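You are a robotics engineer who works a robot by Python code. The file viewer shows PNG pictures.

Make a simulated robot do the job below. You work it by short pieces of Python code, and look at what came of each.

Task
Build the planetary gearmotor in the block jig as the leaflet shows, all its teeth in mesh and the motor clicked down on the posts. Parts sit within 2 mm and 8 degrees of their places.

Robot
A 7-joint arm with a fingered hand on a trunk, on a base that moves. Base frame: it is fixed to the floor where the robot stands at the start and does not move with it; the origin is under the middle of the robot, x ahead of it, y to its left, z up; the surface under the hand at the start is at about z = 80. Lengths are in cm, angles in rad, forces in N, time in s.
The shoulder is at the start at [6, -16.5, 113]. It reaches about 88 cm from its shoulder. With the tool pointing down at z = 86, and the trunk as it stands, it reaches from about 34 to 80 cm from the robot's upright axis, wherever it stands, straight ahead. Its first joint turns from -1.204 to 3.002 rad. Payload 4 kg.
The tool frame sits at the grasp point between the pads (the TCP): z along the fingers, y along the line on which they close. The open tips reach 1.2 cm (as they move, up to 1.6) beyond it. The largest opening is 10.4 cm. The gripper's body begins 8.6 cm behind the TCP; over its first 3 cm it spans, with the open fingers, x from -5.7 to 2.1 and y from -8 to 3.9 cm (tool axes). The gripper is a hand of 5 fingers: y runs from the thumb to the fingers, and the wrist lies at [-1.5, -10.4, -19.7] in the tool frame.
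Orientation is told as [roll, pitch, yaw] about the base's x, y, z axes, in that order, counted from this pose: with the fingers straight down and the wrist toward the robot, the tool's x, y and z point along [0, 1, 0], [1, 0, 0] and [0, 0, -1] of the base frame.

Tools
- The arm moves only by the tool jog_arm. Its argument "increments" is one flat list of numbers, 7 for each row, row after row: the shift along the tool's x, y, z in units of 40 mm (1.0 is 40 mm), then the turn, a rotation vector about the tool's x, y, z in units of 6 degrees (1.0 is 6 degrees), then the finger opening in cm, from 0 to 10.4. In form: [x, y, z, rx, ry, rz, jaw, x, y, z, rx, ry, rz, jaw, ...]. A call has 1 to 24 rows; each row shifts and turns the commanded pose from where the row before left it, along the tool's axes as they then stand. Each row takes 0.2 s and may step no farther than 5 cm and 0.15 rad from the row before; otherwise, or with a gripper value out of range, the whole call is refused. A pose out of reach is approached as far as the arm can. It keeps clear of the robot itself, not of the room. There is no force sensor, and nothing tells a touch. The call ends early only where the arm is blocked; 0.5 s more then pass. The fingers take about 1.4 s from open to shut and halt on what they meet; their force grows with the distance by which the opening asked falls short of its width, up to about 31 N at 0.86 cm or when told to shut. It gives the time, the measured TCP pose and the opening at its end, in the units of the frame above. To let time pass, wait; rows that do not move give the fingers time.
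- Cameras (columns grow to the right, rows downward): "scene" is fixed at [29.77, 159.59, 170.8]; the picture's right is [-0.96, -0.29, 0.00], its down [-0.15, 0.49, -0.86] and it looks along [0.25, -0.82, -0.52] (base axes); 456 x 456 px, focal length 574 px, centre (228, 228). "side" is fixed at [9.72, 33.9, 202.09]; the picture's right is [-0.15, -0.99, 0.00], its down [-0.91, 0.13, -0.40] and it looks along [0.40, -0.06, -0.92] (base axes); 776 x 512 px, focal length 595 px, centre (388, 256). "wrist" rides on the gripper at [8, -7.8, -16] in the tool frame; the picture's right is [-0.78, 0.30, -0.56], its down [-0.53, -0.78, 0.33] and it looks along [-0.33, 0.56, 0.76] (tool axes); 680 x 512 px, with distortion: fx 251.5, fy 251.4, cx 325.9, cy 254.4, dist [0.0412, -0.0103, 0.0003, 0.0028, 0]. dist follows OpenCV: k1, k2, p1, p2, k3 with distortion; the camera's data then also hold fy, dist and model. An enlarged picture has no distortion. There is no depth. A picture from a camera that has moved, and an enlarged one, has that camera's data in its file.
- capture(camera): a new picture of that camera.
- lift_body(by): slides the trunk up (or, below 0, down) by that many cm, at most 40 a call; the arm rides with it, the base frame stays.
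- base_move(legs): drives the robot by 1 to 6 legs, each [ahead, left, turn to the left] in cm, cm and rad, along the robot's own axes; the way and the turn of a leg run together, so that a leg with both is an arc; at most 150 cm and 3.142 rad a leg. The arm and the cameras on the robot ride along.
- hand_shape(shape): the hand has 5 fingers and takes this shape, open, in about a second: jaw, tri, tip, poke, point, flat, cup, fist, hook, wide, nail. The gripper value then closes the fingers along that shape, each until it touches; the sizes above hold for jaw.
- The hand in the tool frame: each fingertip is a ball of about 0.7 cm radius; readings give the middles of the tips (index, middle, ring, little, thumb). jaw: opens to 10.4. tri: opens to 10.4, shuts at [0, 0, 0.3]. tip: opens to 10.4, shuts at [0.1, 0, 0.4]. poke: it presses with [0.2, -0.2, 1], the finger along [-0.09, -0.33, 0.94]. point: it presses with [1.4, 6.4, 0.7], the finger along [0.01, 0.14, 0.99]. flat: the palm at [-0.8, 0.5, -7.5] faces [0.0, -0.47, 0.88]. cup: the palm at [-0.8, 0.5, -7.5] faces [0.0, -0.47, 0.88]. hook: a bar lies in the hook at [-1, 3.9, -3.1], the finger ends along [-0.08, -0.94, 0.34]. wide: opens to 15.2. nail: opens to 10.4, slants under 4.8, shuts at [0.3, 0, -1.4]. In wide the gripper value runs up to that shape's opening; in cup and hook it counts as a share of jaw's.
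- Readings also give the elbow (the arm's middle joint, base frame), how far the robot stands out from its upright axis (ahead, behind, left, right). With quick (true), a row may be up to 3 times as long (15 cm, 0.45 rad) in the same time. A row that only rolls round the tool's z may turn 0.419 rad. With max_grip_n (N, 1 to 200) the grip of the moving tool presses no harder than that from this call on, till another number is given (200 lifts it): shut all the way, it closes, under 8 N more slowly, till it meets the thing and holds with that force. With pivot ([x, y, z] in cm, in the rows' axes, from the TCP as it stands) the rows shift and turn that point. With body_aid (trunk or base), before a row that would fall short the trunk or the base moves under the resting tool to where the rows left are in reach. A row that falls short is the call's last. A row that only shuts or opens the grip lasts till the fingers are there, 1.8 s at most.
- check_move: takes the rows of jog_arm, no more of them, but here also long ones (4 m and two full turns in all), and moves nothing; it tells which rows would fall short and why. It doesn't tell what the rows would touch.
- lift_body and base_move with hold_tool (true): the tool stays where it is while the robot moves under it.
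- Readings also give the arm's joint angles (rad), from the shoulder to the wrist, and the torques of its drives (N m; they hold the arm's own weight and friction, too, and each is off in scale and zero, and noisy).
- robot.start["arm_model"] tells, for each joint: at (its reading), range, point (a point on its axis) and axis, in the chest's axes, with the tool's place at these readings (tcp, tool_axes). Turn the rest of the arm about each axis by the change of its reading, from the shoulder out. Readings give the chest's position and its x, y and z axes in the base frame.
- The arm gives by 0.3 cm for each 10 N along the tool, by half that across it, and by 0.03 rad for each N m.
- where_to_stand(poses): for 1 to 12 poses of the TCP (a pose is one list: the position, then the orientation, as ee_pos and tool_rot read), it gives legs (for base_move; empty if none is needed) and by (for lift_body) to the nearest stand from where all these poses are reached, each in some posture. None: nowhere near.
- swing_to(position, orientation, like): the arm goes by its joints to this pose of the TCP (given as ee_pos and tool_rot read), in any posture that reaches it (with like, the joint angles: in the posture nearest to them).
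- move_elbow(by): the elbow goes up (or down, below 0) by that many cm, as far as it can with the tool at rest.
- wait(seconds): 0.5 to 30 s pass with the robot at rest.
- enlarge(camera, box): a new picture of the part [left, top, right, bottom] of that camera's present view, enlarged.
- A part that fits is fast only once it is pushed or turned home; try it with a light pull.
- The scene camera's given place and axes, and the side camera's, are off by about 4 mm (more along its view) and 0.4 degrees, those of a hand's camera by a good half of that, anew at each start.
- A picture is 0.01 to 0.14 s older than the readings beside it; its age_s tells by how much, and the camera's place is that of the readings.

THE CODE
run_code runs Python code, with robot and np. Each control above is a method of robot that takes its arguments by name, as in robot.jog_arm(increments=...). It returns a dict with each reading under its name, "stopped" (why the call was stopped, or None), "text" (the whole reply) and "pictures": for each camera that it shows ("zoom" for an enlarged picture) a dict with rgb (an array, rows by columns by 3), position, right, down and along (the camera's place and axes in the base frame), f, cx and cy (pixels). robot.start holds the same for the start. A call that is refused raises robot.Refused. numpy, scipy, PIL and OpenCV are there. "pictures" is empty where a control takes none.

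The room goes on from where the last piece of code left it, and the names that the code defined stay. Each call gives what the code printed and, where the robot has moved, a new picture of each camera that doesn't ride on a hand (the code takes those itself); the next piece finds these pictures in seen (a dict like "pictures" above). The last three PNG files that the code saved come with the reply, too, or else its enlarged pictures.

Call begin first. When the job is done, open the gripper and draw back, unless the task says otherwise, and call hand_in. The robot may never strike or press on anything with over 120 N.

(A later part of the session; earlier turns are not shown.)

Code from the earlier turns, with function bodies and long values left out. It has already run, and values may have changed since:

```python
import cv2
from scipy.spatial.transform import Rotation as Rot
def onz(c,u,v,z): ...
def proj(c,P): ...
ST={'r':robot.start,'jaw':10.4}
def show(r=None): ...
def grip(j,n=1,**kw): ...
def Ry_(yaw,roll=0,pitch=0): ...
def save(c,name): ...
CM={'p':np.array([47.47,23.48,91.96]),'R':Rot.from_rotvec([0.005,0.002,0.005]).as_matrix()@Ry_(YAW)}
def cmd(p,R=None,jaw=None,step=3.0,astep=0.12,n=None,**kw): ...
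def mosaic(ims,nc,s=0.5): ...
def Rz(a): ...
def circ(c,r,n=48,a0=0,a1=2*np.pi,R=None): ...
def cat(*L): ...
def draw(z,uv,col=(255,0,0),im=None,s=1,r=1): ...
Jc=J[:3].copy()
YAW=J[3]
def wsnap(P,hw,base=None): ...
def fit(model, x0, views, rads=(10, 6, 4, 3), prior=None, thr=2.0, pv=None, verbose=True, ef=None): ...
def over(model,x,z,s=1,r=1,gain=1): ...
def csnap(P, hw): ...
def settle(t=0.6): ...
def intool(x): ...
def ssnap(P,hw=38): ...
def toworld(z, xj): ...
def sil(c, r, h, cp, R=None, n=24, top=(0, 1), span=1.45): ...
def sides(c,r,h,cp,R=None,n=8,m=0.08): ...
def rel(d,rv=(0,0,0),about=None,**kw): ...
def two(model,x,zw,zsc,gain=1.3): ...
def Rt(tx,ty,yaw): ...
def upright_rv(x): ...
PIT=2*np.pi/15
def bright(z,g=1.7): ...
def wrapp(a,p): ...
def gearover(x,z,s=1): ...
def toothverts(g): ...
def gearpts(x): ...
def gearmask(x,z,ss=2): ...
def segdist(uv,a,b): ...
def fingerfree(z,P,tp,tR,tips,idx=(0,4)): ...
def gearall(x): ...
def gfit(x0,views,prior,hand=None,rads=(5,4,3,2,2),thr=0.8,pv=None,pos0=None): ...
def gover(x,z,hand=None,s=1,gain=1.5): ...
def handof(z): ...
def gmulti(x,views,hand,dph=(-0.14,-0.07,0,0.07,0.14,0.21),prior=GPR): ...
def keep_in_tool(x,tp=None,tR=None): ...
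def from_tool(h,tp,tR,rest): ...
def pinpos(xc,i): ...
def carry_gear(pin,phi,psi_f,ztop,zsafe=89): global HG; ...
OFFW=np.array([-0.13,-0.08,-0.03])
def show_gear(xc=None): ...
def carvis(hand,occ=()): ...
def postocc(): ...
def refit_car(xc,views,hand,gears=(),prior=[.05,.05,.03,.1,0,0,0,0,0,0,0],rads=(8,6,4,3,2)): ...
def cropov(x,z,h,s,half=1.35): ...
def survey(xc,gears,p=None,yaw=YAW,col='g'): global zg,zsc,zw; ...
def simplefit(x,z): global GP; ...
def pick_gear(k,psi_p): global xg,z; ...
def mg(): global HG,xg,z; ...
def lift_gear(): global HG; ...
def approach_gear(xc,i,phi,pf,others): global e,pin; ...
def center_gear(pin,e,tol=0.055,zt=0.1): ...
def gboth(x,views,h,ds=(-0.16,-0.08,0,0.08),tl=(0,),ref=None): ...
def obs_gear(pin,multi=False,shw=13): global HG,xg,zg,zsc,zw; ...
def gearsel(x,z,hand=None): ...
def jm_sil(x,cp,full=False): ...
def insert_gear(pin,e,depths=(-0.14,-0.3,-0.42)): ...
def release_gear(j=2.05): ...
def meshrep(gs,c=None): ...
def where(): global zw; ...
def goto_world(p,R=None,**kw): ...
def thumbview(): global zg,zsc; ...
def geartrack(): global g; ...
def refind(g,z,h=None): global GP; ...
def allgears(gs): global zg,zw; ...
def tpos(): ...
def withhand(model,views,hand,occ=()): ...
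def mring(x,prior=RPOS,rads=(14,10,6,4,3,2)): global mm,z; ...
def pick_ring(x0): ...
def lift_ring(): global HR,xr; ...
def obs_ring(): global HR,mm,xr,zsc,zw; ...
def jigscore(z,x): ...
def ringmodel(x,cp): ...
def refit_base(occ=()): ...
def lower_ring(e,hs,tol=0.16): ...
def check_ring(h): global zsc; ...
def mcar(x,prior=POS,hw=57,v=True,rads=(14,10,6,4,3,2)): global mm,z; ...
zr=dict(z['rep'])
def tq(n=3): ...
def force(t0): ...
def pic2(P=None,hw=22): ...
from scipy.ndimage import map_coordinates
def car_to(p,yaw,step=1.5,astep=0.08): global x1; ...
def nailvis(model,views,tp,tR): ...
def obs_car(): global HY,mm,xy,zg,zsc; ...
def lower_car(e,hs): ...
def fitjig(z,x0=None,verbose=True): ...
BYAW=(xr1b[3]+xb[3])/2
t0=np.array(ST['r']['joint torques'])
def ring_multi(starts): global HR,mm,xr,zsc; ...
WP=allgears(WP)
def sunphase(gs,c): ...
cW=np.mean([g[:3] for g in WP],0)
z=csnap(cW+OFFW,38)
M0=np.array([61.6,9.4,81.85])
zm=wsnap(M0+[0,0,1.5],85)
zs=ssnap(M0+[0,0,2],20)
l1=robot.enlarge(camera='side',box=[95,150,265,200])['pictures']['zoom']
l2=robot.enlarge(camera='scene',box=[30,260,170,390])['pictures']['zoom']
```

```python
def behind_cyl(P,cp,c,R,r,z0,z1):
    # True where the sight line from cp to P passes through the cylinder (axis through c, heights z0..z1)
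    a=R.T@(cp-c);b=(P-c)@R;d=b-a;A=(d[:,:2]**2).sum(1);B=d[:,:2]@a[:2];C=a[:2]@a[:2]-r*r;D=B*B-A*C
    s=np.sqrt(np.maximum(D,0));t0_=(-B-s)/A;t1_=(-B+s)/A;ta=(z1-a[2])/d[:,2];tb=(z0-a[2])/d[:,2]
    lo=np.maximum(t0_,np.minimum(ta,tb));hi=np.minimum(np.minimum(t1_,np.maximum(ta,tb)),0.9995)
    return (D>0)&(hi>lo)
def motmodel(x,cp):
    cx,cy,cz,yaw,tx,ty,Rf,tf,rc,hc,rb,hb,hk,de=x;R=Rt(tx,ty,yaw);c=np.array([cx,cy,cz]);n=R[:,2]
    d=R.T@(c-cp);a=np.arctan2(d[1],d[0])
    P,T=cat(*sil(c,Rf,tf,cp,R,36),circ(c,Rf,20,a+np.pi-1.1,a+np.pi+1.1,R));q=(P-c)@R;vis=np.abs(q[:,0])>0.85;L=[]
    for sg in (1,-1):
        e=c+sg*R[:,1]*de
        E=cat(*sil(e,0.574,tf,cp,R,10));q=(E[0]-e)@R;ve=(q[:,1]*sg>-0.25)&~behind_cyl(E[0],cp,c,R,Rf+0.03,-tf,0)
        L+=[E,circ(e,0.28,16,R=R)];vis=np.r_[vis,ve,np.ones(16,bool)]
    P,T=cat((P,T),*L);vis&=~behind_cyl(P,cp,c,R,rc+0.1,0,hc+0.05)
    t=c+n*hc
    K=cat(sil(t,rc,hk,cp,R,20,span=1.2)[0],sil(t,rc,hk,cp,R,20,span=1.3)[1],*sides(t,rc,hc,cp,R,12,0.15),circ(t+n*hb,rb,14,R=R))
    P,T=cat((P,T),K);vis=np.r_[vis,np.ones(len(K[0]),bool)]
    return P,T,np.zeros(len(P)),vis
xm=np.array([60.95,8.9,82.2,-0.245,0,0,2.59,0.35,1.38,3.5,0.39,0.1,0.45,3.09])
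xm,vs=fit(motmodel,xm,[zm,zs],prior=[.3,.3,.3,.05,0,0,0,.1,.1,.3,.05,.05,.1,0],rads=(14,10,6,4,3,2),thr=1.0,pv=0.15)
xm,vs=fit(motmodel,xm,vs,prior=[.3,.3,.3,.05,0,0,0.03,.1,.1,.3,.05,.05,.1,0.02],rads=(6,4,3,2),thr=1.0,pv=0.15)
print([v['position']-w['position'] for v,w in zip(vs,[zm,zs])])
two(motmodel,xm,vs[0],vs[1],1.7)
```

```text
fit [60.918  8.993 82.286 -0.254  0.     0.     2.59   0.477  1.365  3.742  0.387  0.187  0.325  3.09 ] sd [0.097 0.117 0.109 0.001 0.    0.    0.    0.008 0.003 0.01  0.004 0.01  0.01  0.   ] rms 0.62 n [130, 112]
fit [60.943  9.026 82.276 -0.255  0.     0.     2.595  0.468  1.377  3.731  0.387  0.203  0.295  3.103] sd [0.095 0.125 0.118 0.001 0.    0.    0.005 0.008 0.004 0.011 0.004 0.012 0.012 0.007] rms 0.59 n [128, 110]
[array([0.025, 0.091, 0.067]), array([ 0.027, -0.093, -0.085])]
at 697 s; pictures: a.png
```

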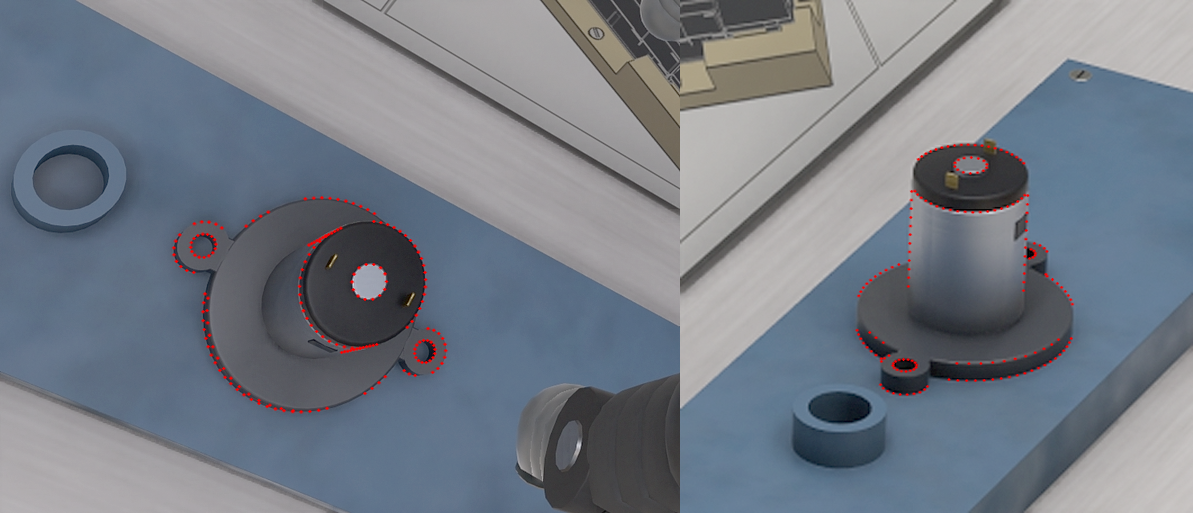

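```python
XM0=xm.copy();XM0[6]=2.59;XM0[13]=3.09
MPOS=[.5,.5,.5,.05,0,0]+[0]*8;MPOST=[.3,.3,.3,.05,.05,.05]+[0]*8
def mmot(x,prior=MPOS,rads=(14,10,6,4,3,2)):
    global z,mm
    z=csnap(x[:3]+[0,0,1.3],90);mm=withhand(motmodel,[z],handof(z));x,_=fit(mm,x,[z],prior=prior,rads=rads,thr=1.0,verbose=False)
    print('w',ST['r']['width'],'intool',intool(x),'yaw,tilt',x[3:6]);return x
OFFM=np.array([-0.08,-0.08,1.8])
R=Ry_(XM0[3])@Rot.from_rotvec([-0.02,0,0]).as_matrix()
cmd(np.r_[XM0[:2],90]+OFFW,R,jaw=5.0,step=2);cmd(XM0[:3]+[0,0,5.4]+OFFW,step=1.5);settle()
xm=mmot(np.r_[XM0[:3]+OFFW,XM0[3:]],rads=(20,14,10,6,4,3,2));a1=over(mm,xm,z,gain=1.6)
print(xm[:3]-XM0[:3]-OFFW)
if np.abs(xm[:3]-XM0[:3]-OFFW).max()<0.5:
    cmd(xm[:3]-R@OFFM,step=0.7);settle()
    for i in range(4):
        xm=mmot(xm);e=intool(xm)-OFFM
        if np.abs(e).max()<0.07 or i==3: break
        rel(0.7*R@e);settle()
save(np.hstack([a1,over(mm,xm,z,gain=1.6)]),'a.png');show()
```

```text
w 5.03 intool [ 0.138 -0.002  5.688] yaw,tilt [-0.246  0.     0.   ]
[ 0.143  0.105 -0.287]
w 5.03 intool [-0.133 -0.075  1.824] yaw,tilt [-0.249  0.     0.   ]
t 701.6 pos [61.0, 9.19, 84.18] rot [0.0, -0.017, -0.264] w 5.03 
 tips [[0.84, 3.24, 0.48], [-0.87, 3.24, 0.41], [-2.52, -0.77, -5.62], [-3.63, -0.87, -6.17], [0.03, -3.3, 0.25]] 
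 q [1.372, 0.717, -1.593, 1.792, 0.723, -1.344, 1.471] tq [16.08, 1.1, 7.2, -0.67, -0.68, 0.16, -0.03] elb [33.21, -16.4, 107.67]
at 702 s; pictures: scene, side, a.png
```

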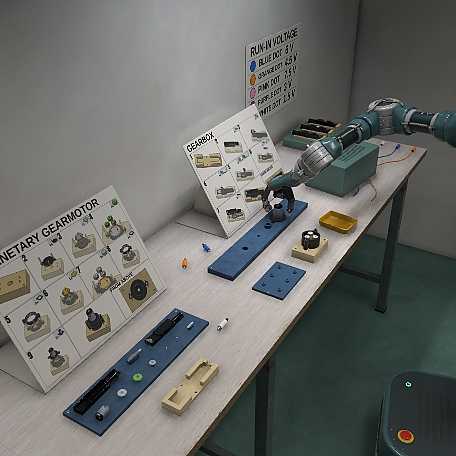

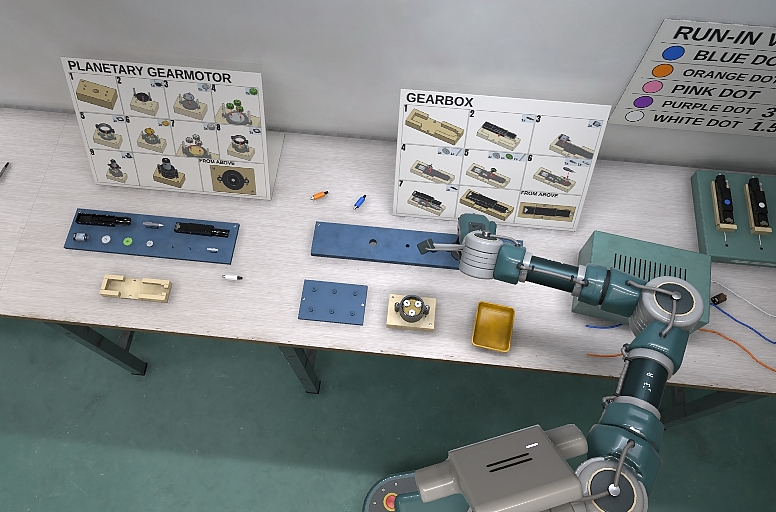

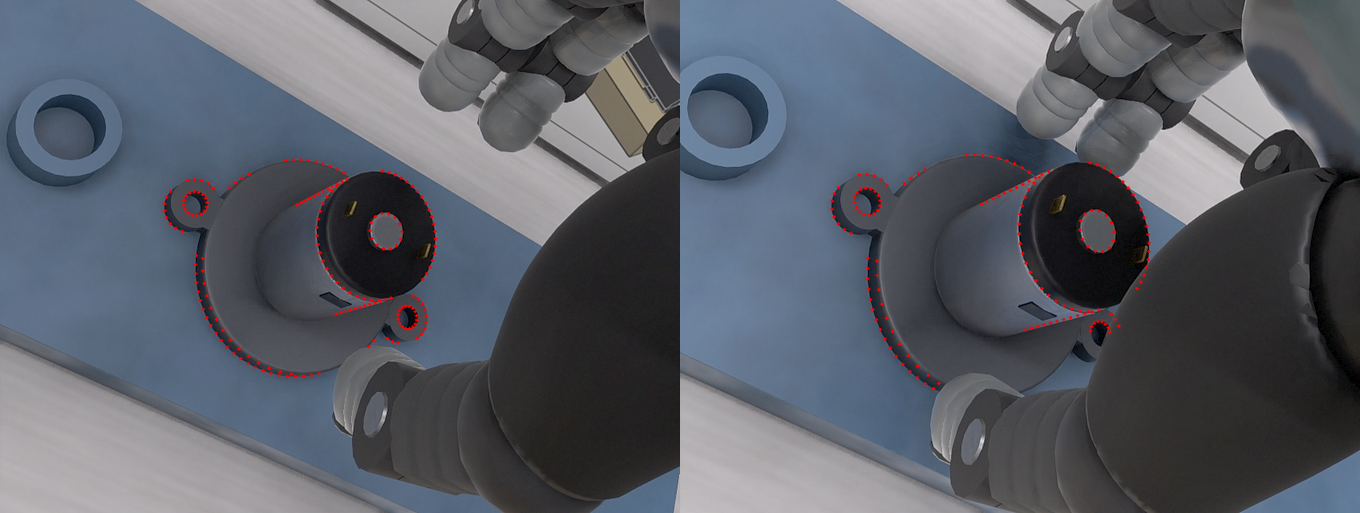

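```python
grip(3.4);grip(0,max_grip_n=8);settle(1.2);xm=mmot(xm,MPOST)
def mv_mot(d,rv=(0,0,0),**kw):
    global xm,HM
    HM=keep_in_tool(xm);rel(d,rv,**kw);settle(0.6);xm=mmot(from_tool(HM,CM['p'],CM['R'],xm[6:]),MPOST);HM=keep_in_tool(xm)
mv_mot([0,0,0.5],step=0.17)
if abs(HM[0][2]-1.8)<0.25: mv_mot([0,0,1.0],step=0.3)
show();zsc=ssnap(xm[:3]+[0,0,1.2],22);two(mm,xm,z,zsc,1.6)
```

```text
w 2.19 intool [-0.147 -0.073  1.763] yaw,tilt [-0.23  -0.004 -0.006]
w 2.19 intool [-0.195 -0.088  1.773] yaw,tilt [-0.233 -0.03   0.007]
w 2.19 intool [-0.187 -0.072  1.794] yaw,tilt [-0.234 -0.022  0.002]
t 708.7 pos [61.02, 9.11, 85.52] rot [0.0, -0.017, -0.264] w 2.19 
 tips [[0.89, 1.66, 0.41], [-0.76, 1.65, 0.22], [-2.53, -0.51, -6.53], [-3.68, -0.5, -7.09], [-0.03, -1.89, 0.32]] 
 q [1.393, 0.721, -1.576, 1.805, 0.747, -1.367, 1.456] tq [16.53, 0.46, 7.57, -0.72, -0.82, 0.15, 0.0] elb [33.75, -16.91, 108.44]
at 709 s; pictures: scene, side, a.png
```

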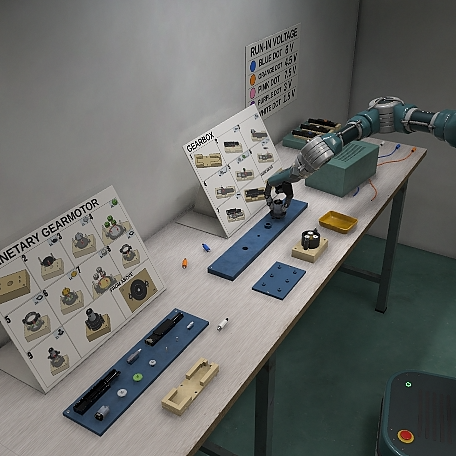

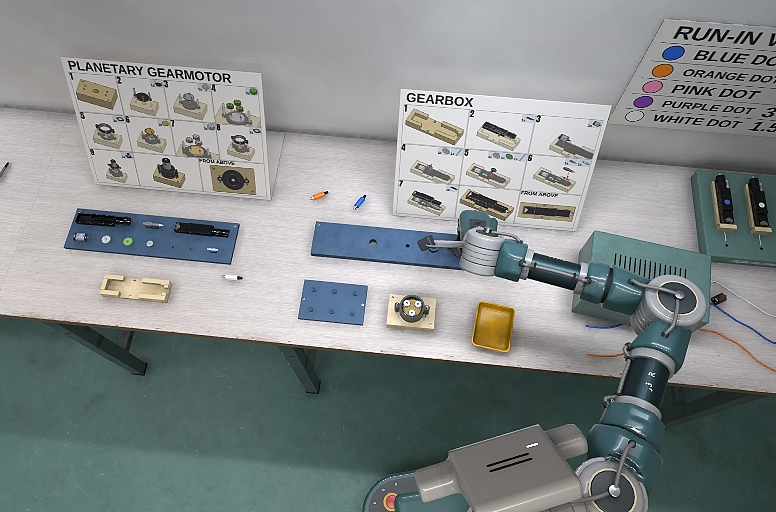

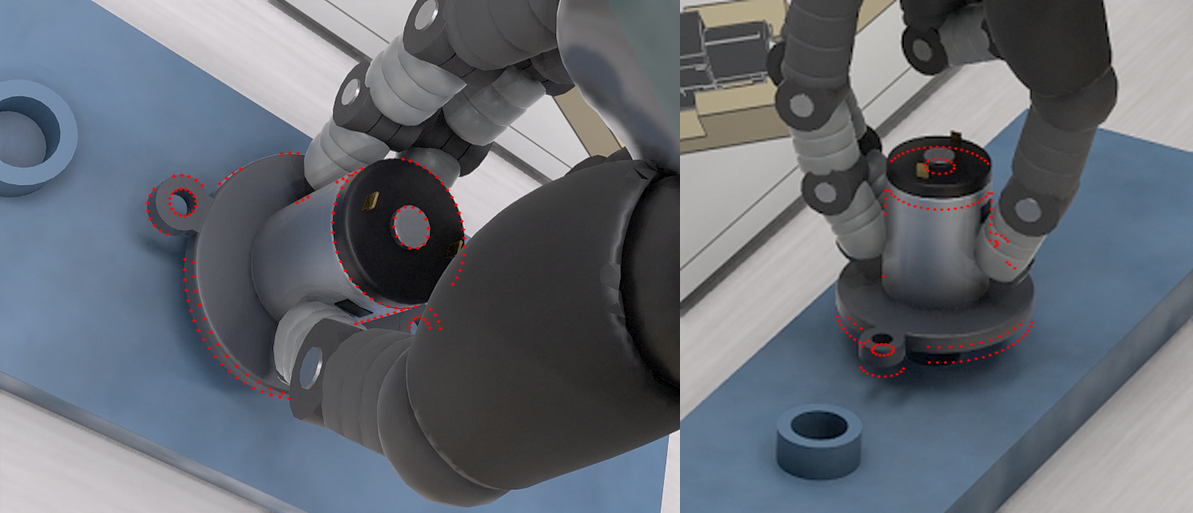

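```python
mv_mot([0,0,5.0],step=0.8)
mv_mot([-1.5,13,0.5],step=1.5)
mv_mot([0,0,0],rv=Rz(0.15)@[0.5,0,0],astep=0.07)
zsc=ssnap(xm[:3]+[0,0,0.8],19)
xs_,_=fit(withhand(motmodel,[zsc],handof(z)),xm+np.r_[0.1,0,0.25,np.zeros(11)],[zsc],prior=[.3,.05,.3,.03,.03,.03]+[0]*8,rads=(10,6,4,3,2),thr=1.0)
two(motmodel,xs_,z,zsc,1.6)
zs2=ssnap(xs_[:3]-[0,0,0.6],10);save(cv2.resize(bright(zs2,1.8).astype(np.uint8),None,fx=2,fy=2,interpolation=cv2.INTER_CUBIC),'b.png')
```

```text
w 2.2 intool [-0.189 -0.075  1.763] yaw,tilt [-0.242 -0.018  0.004]
w 2.03 intool [-0.139 -0.051  1.809] yaw,tilt [-0.222  0.01  -0.009]
w 2.03 intool [-0.155 -0.044  1.816] yaw,tilt [-0.22   0.499  0.066]
fit [59.498 22.838 89.428 -0.216  0.492  0.07   2.59   0.468  1.377  3.731  0.387  0.203  0.295  3.09 ] sd [0.013 0.048 0.028 0.016 0.001 0.001 0.    0.    0.    0.    0.    0.    0.    0.   ] rms 0.75 n [80]
at 717 s; pictures: scene, side, a.png, b.png
```

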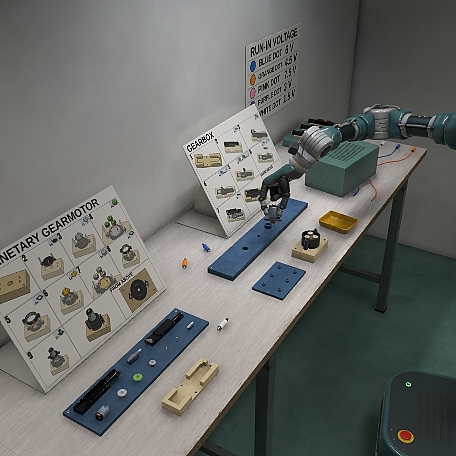

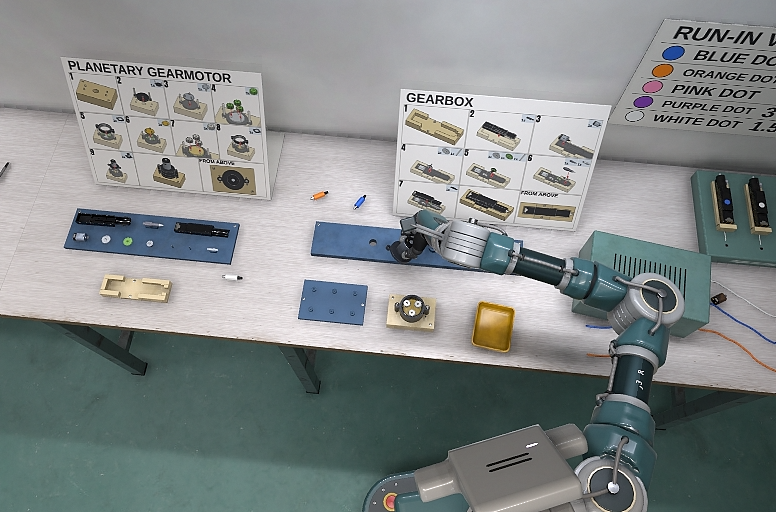

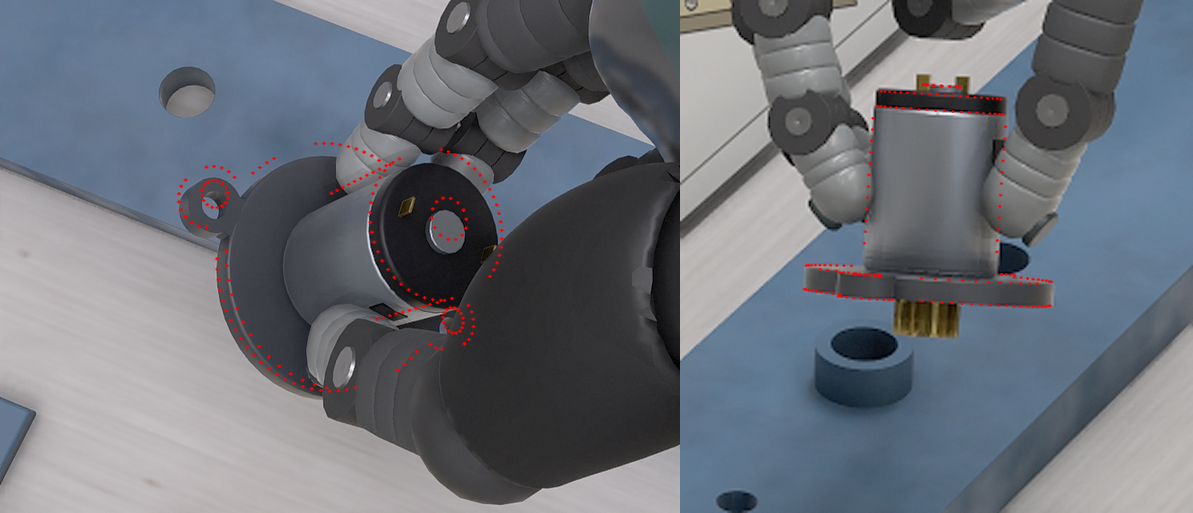

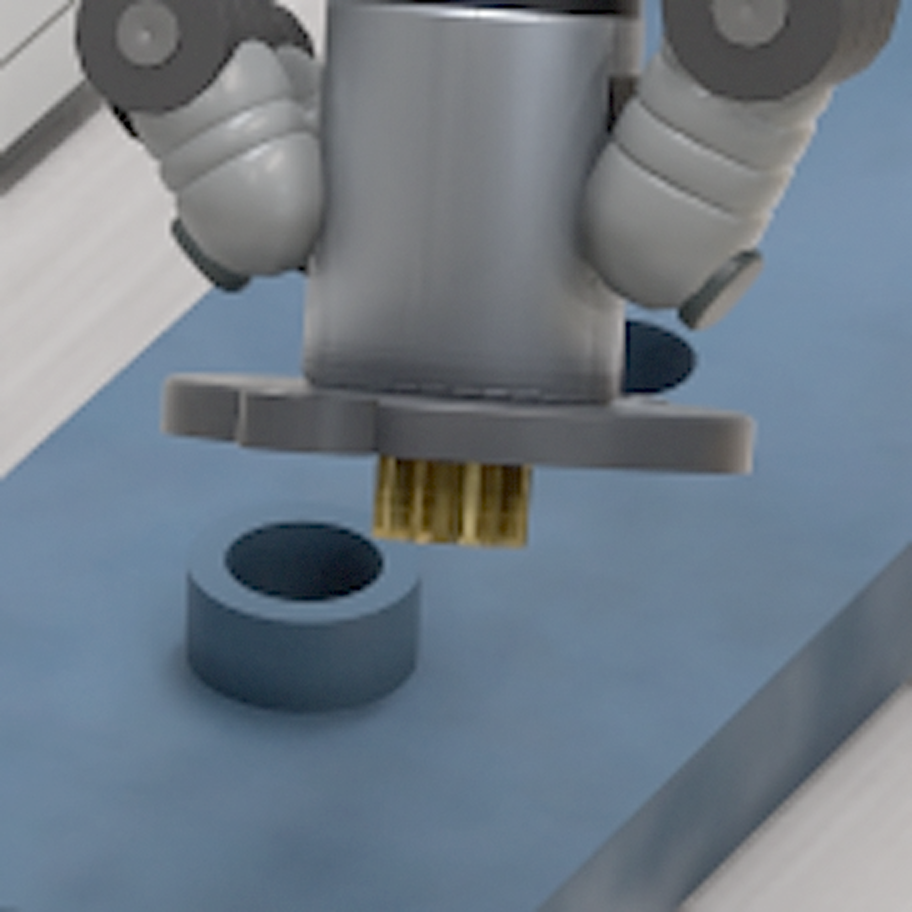

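```python
xs_,_=fit(withhand(motmodel,[zs2],None),xs_,[zs2],prior=[.1,.02,.1,.02,.01,.01]+[0]*8,rads=(4,3,2),thr=1.0)
zs3=ssnap(xs_[:3]-[0,-0.4,0.8],5)
S=2.5
im=cv2.resize(bright(zs3,1.6).astype(np.uint8),None,fx=S,fy=S,interpolation=cv2.INTER_CUBIC)
R=Rt(xs_[4],xs_[5],xs_[3])
for ph,col in [(0,(255,0,0)),(15,(0,255,255))]:
    P=np.array([xs_[:3]+R@[0.69*np.cos(a),0.69*np.sin(a),-1.36] for a in np.radians(ph+30*np.arange(12))])
    ok=((P-xs_[:3])@(zs3['position']-xs_[:3]))>np.mean((P-xs_[:3])@(zs3['position']-xs_[:3]))
    im=draw(zs3,proj(zs3,P[ok]),col,im,s=S,r=3)
save(im[300:900],'a.png')
dv=R.T@(zs3['position']-xs_[:3]);a0=np.arctan2(dv[1],dv[0]);print(np.degrees(a0),np.degrees(np.arcsin(dv[2]/np.linalg.norm(dv))))
aa=np.radians(np.round(np.degrees(a0))+np.arange(-72,73,3))
g=zs3['rgb'].astype(float)[...,:2].mean(2)
prof=np.mean([map_coordinates(g,proj(zs3,np.array([xs_[:3]+R@[0.68*np.cos(a),0.68*np.sin(a),h] for a in aa]))[:,::-1].T-0.5,order=1) for h in (-0.75,-0.85,-0.95,-1.05)],0)
print([(int(round(np.degrees(a))),int(p)) for a,p in zip(aa,prof)])
```

```text
fit [59.495 22.839 89.429 -0.214  0.491  0.068  2.59   0.468  1.377  3.731  0.387  0.203  0.295  3.09 ] sd [0.007 0.02  0.012 0.013 0.001 0.001 0.    0.    0.    0.    0.    0.    0.    0.   ] rms 0.61 n [39]
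113.87080139967412 2.060015341615007
[(42, 48), (45, 43), (48, 38), (51, 36), (54, 40), (57, 49), (60, 61), (63, 61), (66, 44), (69, 27), (72, 23), (75, 21), (78, 16), (81, 15), (84, 22), (87, 41), (90, 51), (93, 42), (96, 24), (99, 16), (102, 22), (105, 36), (108, 38), (111, 34), (114, 28), (117, 23), (120, 24), (123, 29), (126, 55), (129, 83), (132, 81), (135, 49), (138, 20), (141, 26), (144, 29), (147, 29), (150, 30), (153, 23), (156, 14), (159, 12), (162, 14), (165, 19), (168, 23), (171, 24), (174, 27), (177, 35), (180, 44), (183, 50), (186, 53)]
at 717 s; pictures: a.png
```

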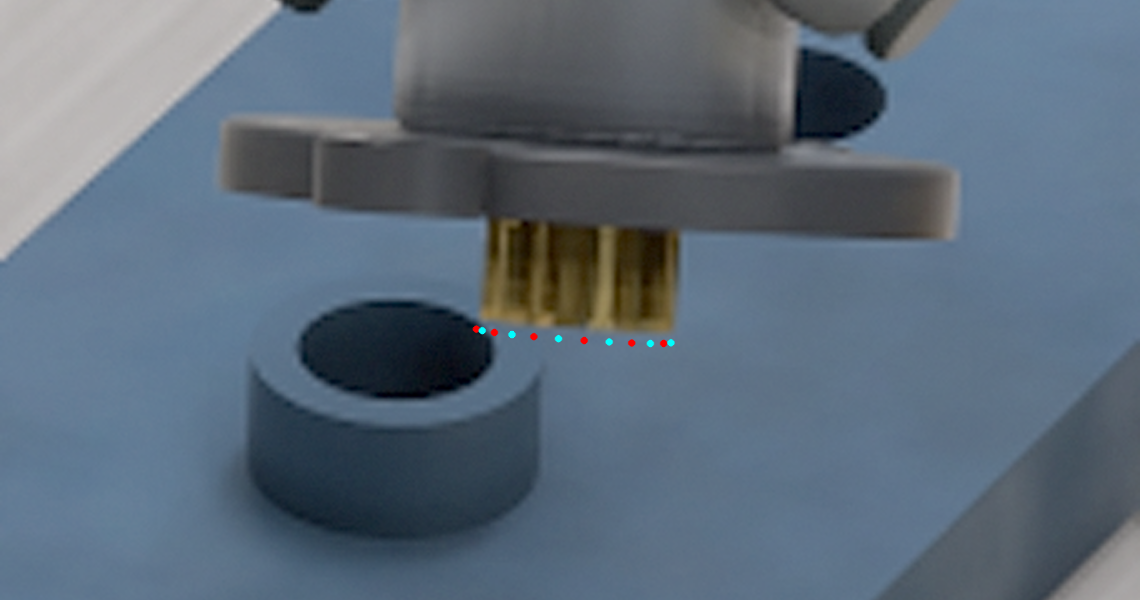

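```python
mv_mot([0,0,2.0],rv=Rz(0.15)@[0.4,0,0],astep=0.06);show()
zsc=ssnap(xm[:3]+[0,0,0.3],19)
def motunder(x,cp):
    cx,cy,cz,yaw,tx,ty,Rf,tf=x[:8];R=Rt(tx,ty,yaw);c=np.array([cx,cy,cz]);b=c-R[:,2]*tf;d=R.T@(c-cp);a=np.arctan2(d[1],d[0])
    P,T=cat(circ(b,Rf,60,R=R),circ(c,Rf,24,a+np.pi-1.4,a+np.pi+1.4,R));vis=np.abs(((P-c)@R)[:,0])>0.85;L=[]
    for sg in (1,-1):
        e=b+sg*R[:,1]*3.09;E=circ(e,0.574,16,R=R);L+=[E,circ(e,0.28,12,R=R)];vis=np.r_[vis,((E[0]-e)@R)[:,1]*sg>-0.25,np.ones(12,bool)]
    P,T=cat((P,T),*L);return P,T,np.zeros(len(P)),vis
xs_,_=fit(motunder,xm+np.r_[0.1,0,0.25,np.zeros(11)],[zsc],prior=[.3,.05,.3,.03,.02,.02]+[0]*8,rads=(10,6,4,3,2),thr=1.0)
zs3=ssnap(xs_[:3]-Rt(xs_[4],xs_[5],0)[:,2]*0.6,14)
xs_,_=fit(motunder,xs_,[zs3],prior=[.3,.05,.3,.03,.02,.02]+[0]*8,rads=(4,3,2),thr=1.0)
S=3
im=draw(zs3,proj(zs3,motunder(xs_,zs3['position'])[0]),im=cv2.resize(bright(zs3,1.6).astype(np.uint8),None,fx=S,fy=S,interpolation=cv2.INTER_CUBIC),s=S,r=1.2)
R=Rt(xs_[4],xs_[5],xs_[3])
for ph,col in [(0,(255,0,0)),(15,(0,255,255))]:
    P=np.array([xs_[:3]+R@[0.8*np.cos(a),0.8*np.sin(a),-1.27] for a in np.radians(ph+30*np.arange(12))])
    im=draw(zs3,proj(zs3,P),col,im,s=S,r=1.5)
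save(im[300:1100],'a.png')
```

```text
w 2.03 intool [-0.17  -0.042  1.812] yaw,tilt [-0.22   0.891  0.124]
t 719.0 pos [59.56, 22.17, 92.96] rot [0.853, 0.307, -0.132] w 2.03 
 tips [[0.89, 1.66, 0.41], [-0.79, 1.66, 0.4], [-2.66, -0.44, -6.54], [-3.68, -0.5, -7.09], [0.11, -1.88, 0.25]] 
 q [1.169, 0.752, -1.21, 1.794, 1.171, -0.899, 1.557] tq [16.34, 1.53, 7.8, 0.47, -0.21, 1.03, -0.02] elb [31.44, -17.42, 103.91]
fit [59.386 23.409 91.852 -0.229  0.893  0.127  2.59   0.468  1.377  3.731  0.387  0.203  0.295  3.09 ] sd [0.011 0.049 0.029 0.002 0.001 0.002 0.    0.    0.    0.    0.    0.    0.    0.   ] rms 0.42 n [70]
fit [59.383 23.411 91.854 -0.228  0.892  0.128  2.59   0.468  1.377  3.731  0.387  0.203  0.295  3.09 ] sd [0.011 0.048 0.029 0.002 0.001 0.001 0.    0.    0.    0.    0.    0.    0.    0.   ] rms 0.38 n [58]
at 719 s; pictures: scene, side, a.png
```

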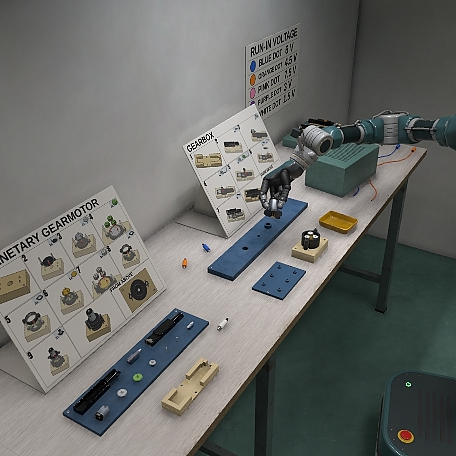

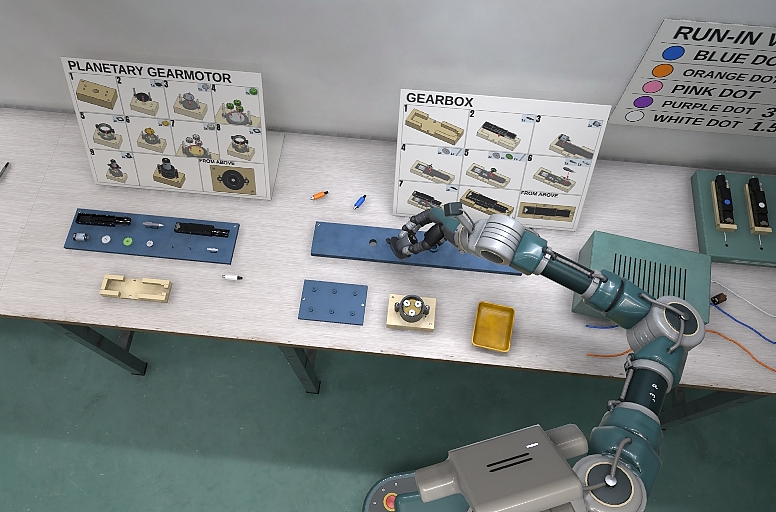

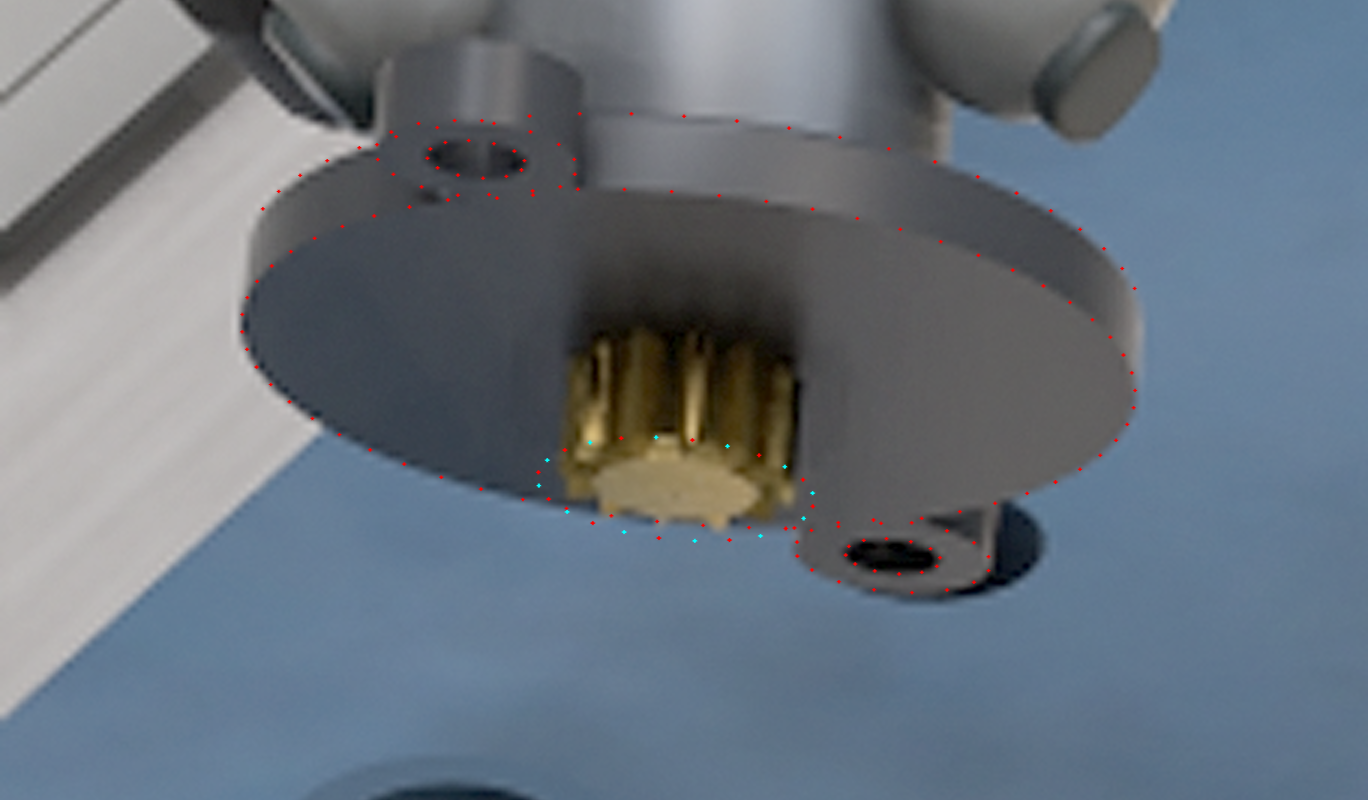

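```python
R=Rt(xs_[4],xs_[5],xs_[3]);cP=xs_[:3]-R[:,2]*1.27
zz=[ssnap(cP,4) for i in range(3)];zq=dict(zz[0]);zq['rgb']=np.mean([q['rgb'].astype(float) for q in zz],0)
N=500;u=np.linspace(-1,1,N);U,V=np.meshgrid(u,-u)
P=cP+U.ravel()[:,None]*R[:,0]+V.ravel()[:,None]*R[:,1];uv=proj(zq,P)
im=np.stack([map_coordinates(zq['rgb'][...,k],uv[:,::-1].T-0.5,order=1).reshape(N,N) for k in range(3)],2);im=np.clip(255*(im/255)**(1/1.4)*1.2,0,255).astype(np.uint8).copy()
for k in range(12):
    a=np.radians(30*k);cv2.circle(im,(int(250+250*.85*np.cos(a)),int(250-250*.85*np.sin(a))),3,(255,0,0),-1)
save(np.hstack([im,cv2.resize(np.clip(255*(zq['rgb']/255)**(1/1.4)*1.2,0,255).astype(np.uint8),(500,500))]),'a.png')
```

```text
at 719 s; pictures: a.png
```

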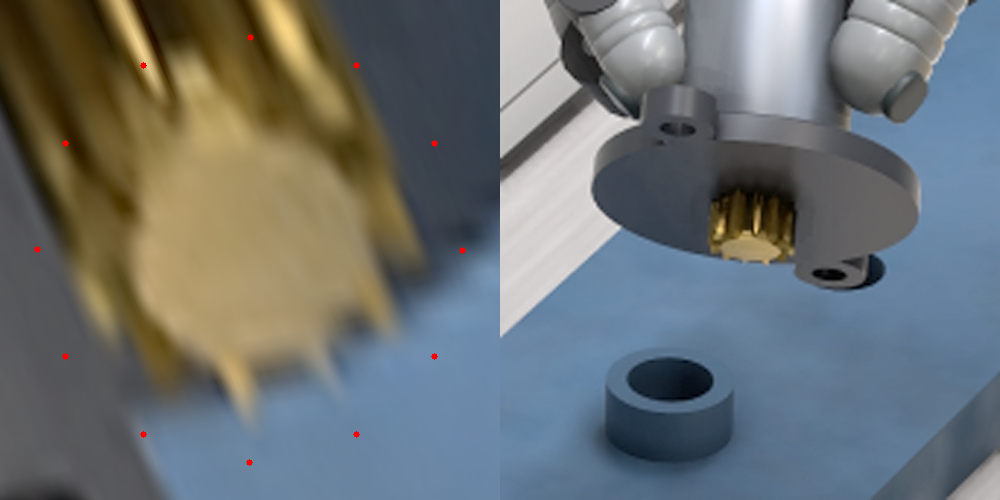

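```python
def mot_to(p,yaw,step=1.5,astep=0.07):
    global xm,HM
    HM=keep_in_tool(xm);R=Rz(yaw)@HM[1].T
    cmd(np.array(p)-R@HM[0],R,step=step,astep=astep);settle(0.6)
    xm=mmot(from_tool(HM,CM['p'],CM['R'],xm[6:]),MPOST);HM=keep_in_tool(xm)
AX0=np.array([48.485,22.527,83.405]);BYAW=-0.252
mot_to([59,22.5,90.5],BYAW)
mot_to(np.r_[AX0[:2],90.0]+OFFW,BYAW)
def obs_mot(show_=True):
    global xm,HM,zsc,mm,zr
    tp,tR=where();zr=toworld(csnap(CM['p']-[0,0,1.0],88),ST['xj']);zsc=ssnap(tp-[0,0,1.2],21)
    x=from_tool(HM,tp,tR,xm[6:]);mm=withhand(motmodel,[zr,zsc],handof(zr),[(AX0+Rz(BYAW)@[0,s*3.09,2.4],AX0+Rz(BYAW)@[0,s*3.09,3.2],0.3) for s in (1,-1)])
    xm,_=fit(mm,x,[zr,zsc],prior=[.2,.2,.15,.05,.05,.05]+[0]*8,rads=(8,6,4,3,2),thr=1.0,verbose=False);HM=keep_in_tool(xm,tp,tR)
    R=Rt(xm[4],xm[5],xm[3]);E=[xm[:3]+R@[0,s*3.09,-xm[7]]-(AX0+Rz(BYAW)@[0,s*3.09,0]) for s in (1,-1)]
    print('ear bottoms',E[0],E[1],'yaw,tilt',xm[3:6],'intool',HM[0],'w',ST['r']['width'],'F',force(t0))
    two(mm,xm,zr,zsc,1.6);return (E[0]+E[1])/2
t0=np.array(ST['r']['joint torques']);e=obs_mot()
rel(np.r_[-0.8*e[:2],4.0-e[2]],0.8*(upright_rv(xm)+[0,0,BYAW-xm[3]]),about=[0,0,-2.2],step=0.6);settle(0.6);e=obs_mot()
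```

```text
w 2.07 intool [-0.169 -0.071  1.821] yaw,tilt [-0.262  0.008  0.003]
w 2.08 intool [-0.226 -0.088  1.816] yaw,tilt [-0.23  -0.009  0.003]
ear bottoms [-0.122 -0.014  6.319] [-0.044 -0.032  6.404] yaw,tilt [-0.239 -0.011  0.014] intool [-0.219 -0.09   1.81 ] w 2.08 F [-0. -0. -0.]
ear bottoms [ 0.12  -0.014  4.065] [ 0.079 -0.003  3.997] yaw,tilt [-0.259  0.011 -0.001] intool [-0.194 -0.053  1.877] w 2.13 F [ 0.649 -0.052 -0.631]
at 727 s; pictures: scene, side, a.png
```

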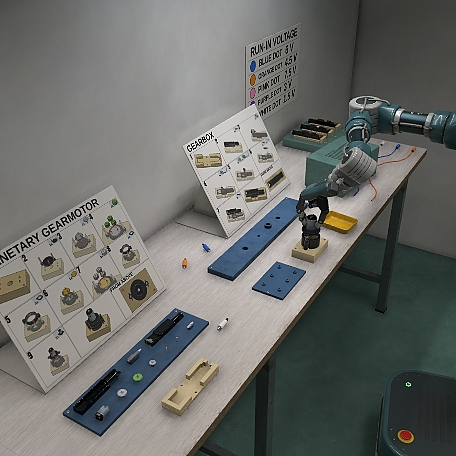

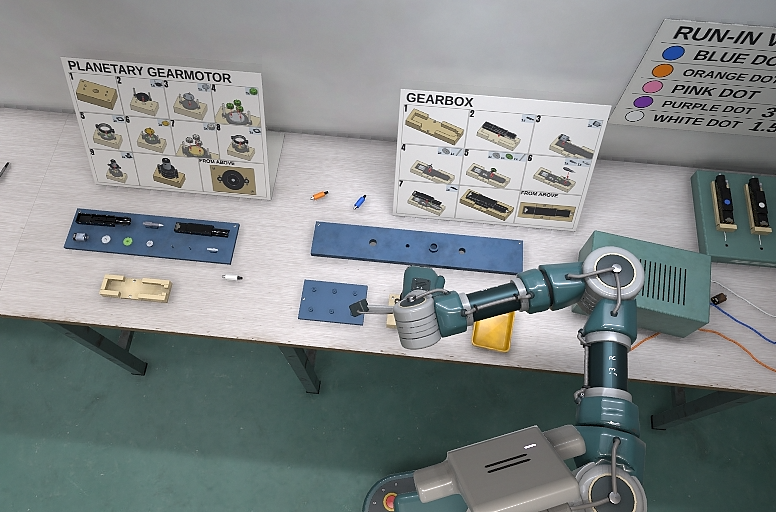

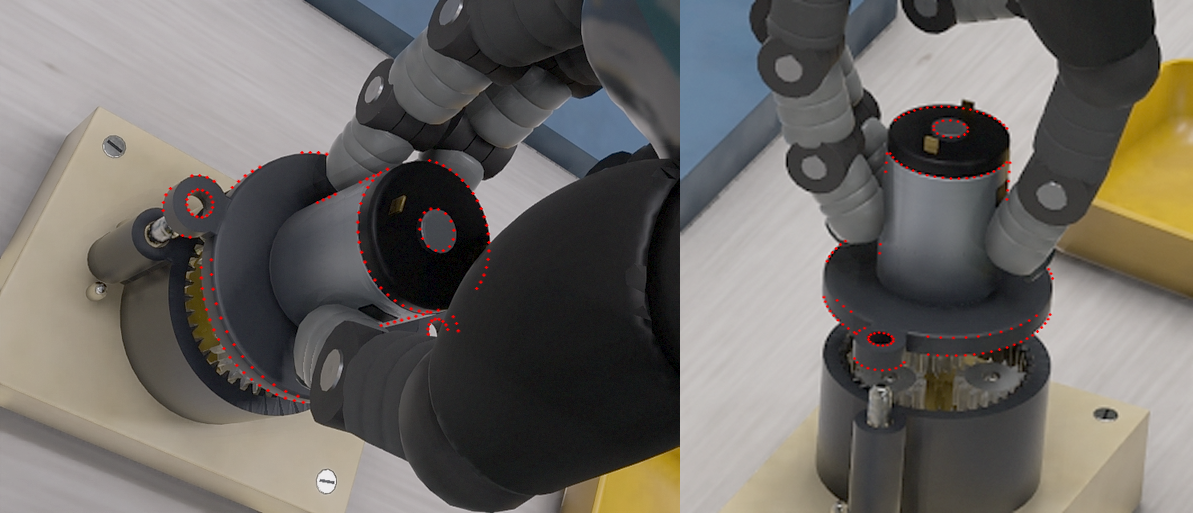

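```python
pL=AX0+Rz(BYAW)@[0,3.09,0]
zp=ssnap(pL+[0,0,3.3],6);S=1.4
im=cv2.resize(bright(zp,1.5).astype(np.uint8),None,fx=S,fy=S,interpolation=cv2.INTER_CUBIC)
for h,col in [(2.38,(0,255,0)),(3.25,(255,0,0))]:
    im=draw(zp,proj(zp,circ(pL+[0,0,h],0.574 if h<3 else 0.12,16)[0]),col,im,s=S,r=1.2)
zq=toworld(csnap(pL+[0,0,3.3]+OFFW,22),ST['xj']);im2=bright(zq,1.5).astype(np.uint8).copy()
for h,col in [(2.38,(0,255,0)),(3.25,(255,0,0))]:
    im2=draw(zq,proj(zq,circ(pL+[0,0,h],0.574 if h<3 else 0.12,16)[0]),col,im2,r=1.2)
save(mosaic([im,im2],2,1),'a.png')
```

```text
at 727 s; pictures: a.png
```

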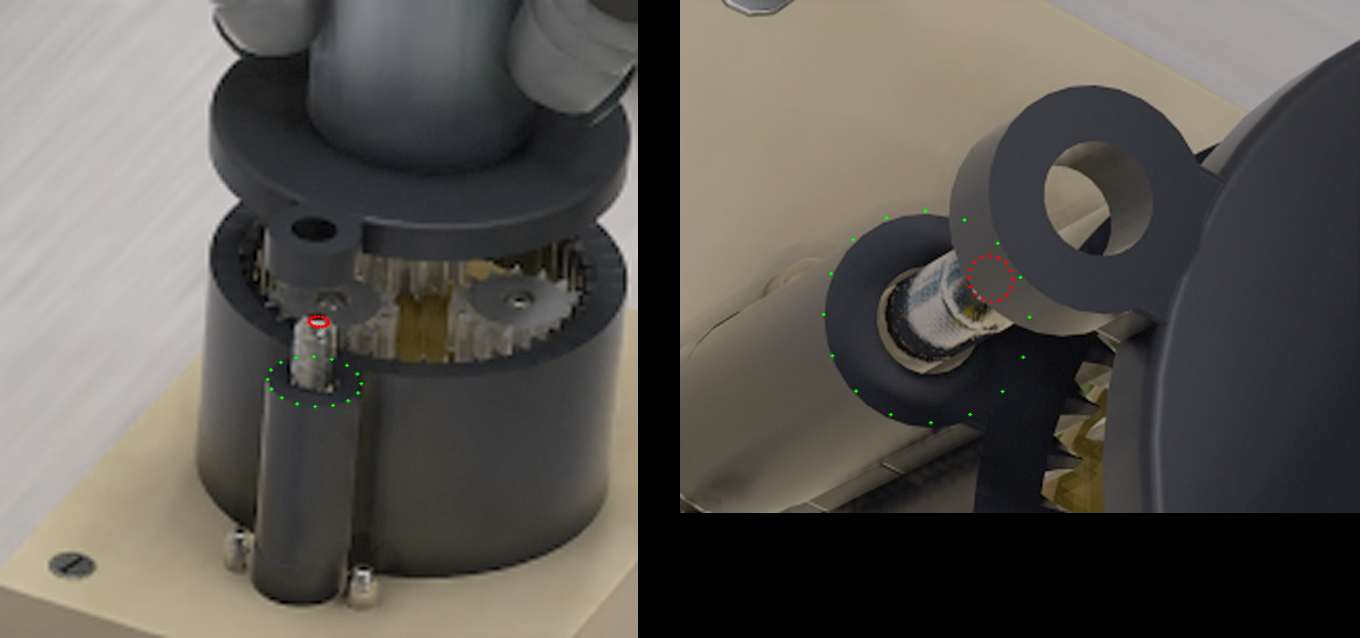

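```python
t0=np.array(ST['r']['joint torques'])
rel(np.r_[-0.7*e[:2],3.5-e[2]],0.7*(upright_rv(xm)+[0,0,BYAW-xm[3]]),about=[0,0,-2.2],step=0.25);settle(0.6);e=obs_mot()
for i in range(4):
    if np.hypot(*e[:2])<0.05 and e[2]<3.46: break
    rel(np.r_[-0.6*e[:2],3.38-e[2]],step=0.1);settle(0.5);e=obs_mot()
```

```text
ear bottoms [0.027 0.095 3.529] [-0.051  0.116  3.529] yaw,tilt [-0.265 -0.002 -0.005] intool [-0.167 -0.097  1.77 ] w 2.13 F [-0.235  0.092  0.014]
ear bottoms [-0.011  0.026  3.402] [-0.091  0.047  3.423] yaw,tilt [-0.265 -0.006 -0.008] intool [-0.156 -0.1    1.741] w 2.13 F [-0.188  0.156  0.603]
ear bottoms [0.063 0.034 3.45 ] [-0.014  0.055  3.448] yaw,tilt [-0.265 -0.002 -0.009] intool [-0.164 -0.101  1.761] w 2.13 F [-0.583  0.19   1.065]
ear bottoms [-0.007  0.029  3.154] [0.003 0.027 3.132] yaw,tilt [-0.25   0.004  0.001] intool [-0.141 -0.108  1.872] w 1.79 F [-0.229 -0.081 -0.034]
at 732 s; pictures: scene, side, a.png
```

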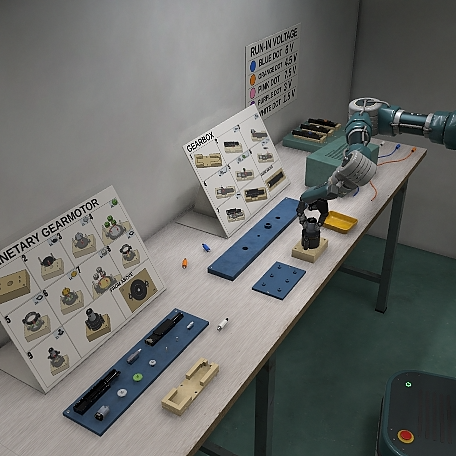

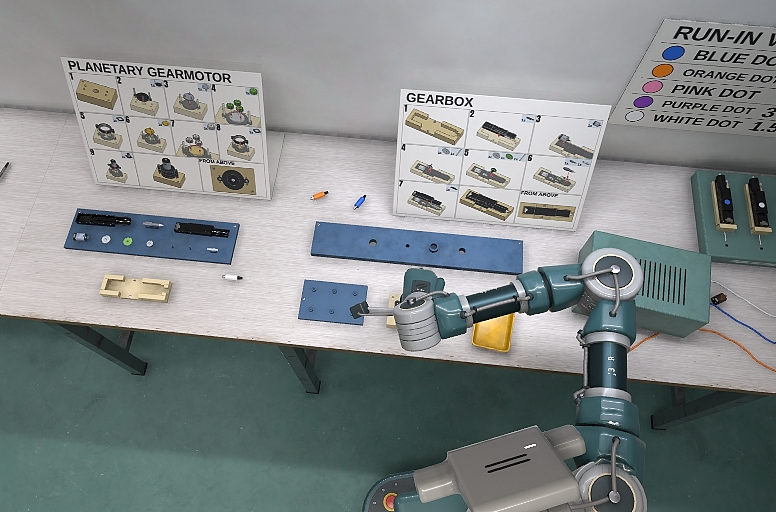

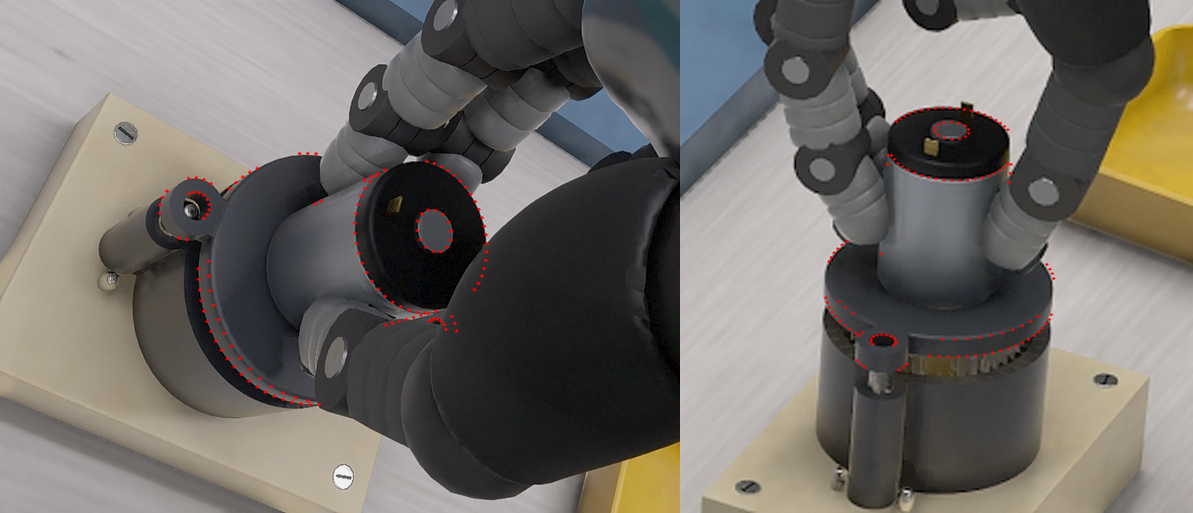

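```python
def lower_mot(e,hs,fmax=4):
    z0=HM[0][2]
    for h in hs:
        rel(np.r_[np.clip(-0.4*e[:2],-0.03,0.03),max(h-e[2],-0.2)],step=0.08);settle(0.5);e=obs_mot()
        if e[2]-h>0.15 or abs(HM[0][2]-z0)>0.15 or np.hypot(*xm[4:6])>0.05 or abs(force(t0)[2])>fmax: print('halt');return e,False
    return e,True
e,ok=lower_mot(e,[3.0,2.85,2.7,2.56])
```

```text
ear bottoms [-0.073  0.046  3.149] [-0.057  0.044  3.007] yaw,tilt [-0.249  0.032  0.033] intool [-0.124 -0.135  1.898] w 1.79 F [-1.093 -0.141  2.055]
ear bottoms [-0.054  0.087  3.063] [0.001 0.086 2.674] yaw,tilt [-0.241  0.076  0.045] intool [-0.056 -0.179  1.896] w 1.75 F [-0.332 -0.306 -0.494]
halt
at 736 s; pictures: scene, side, a.png
```

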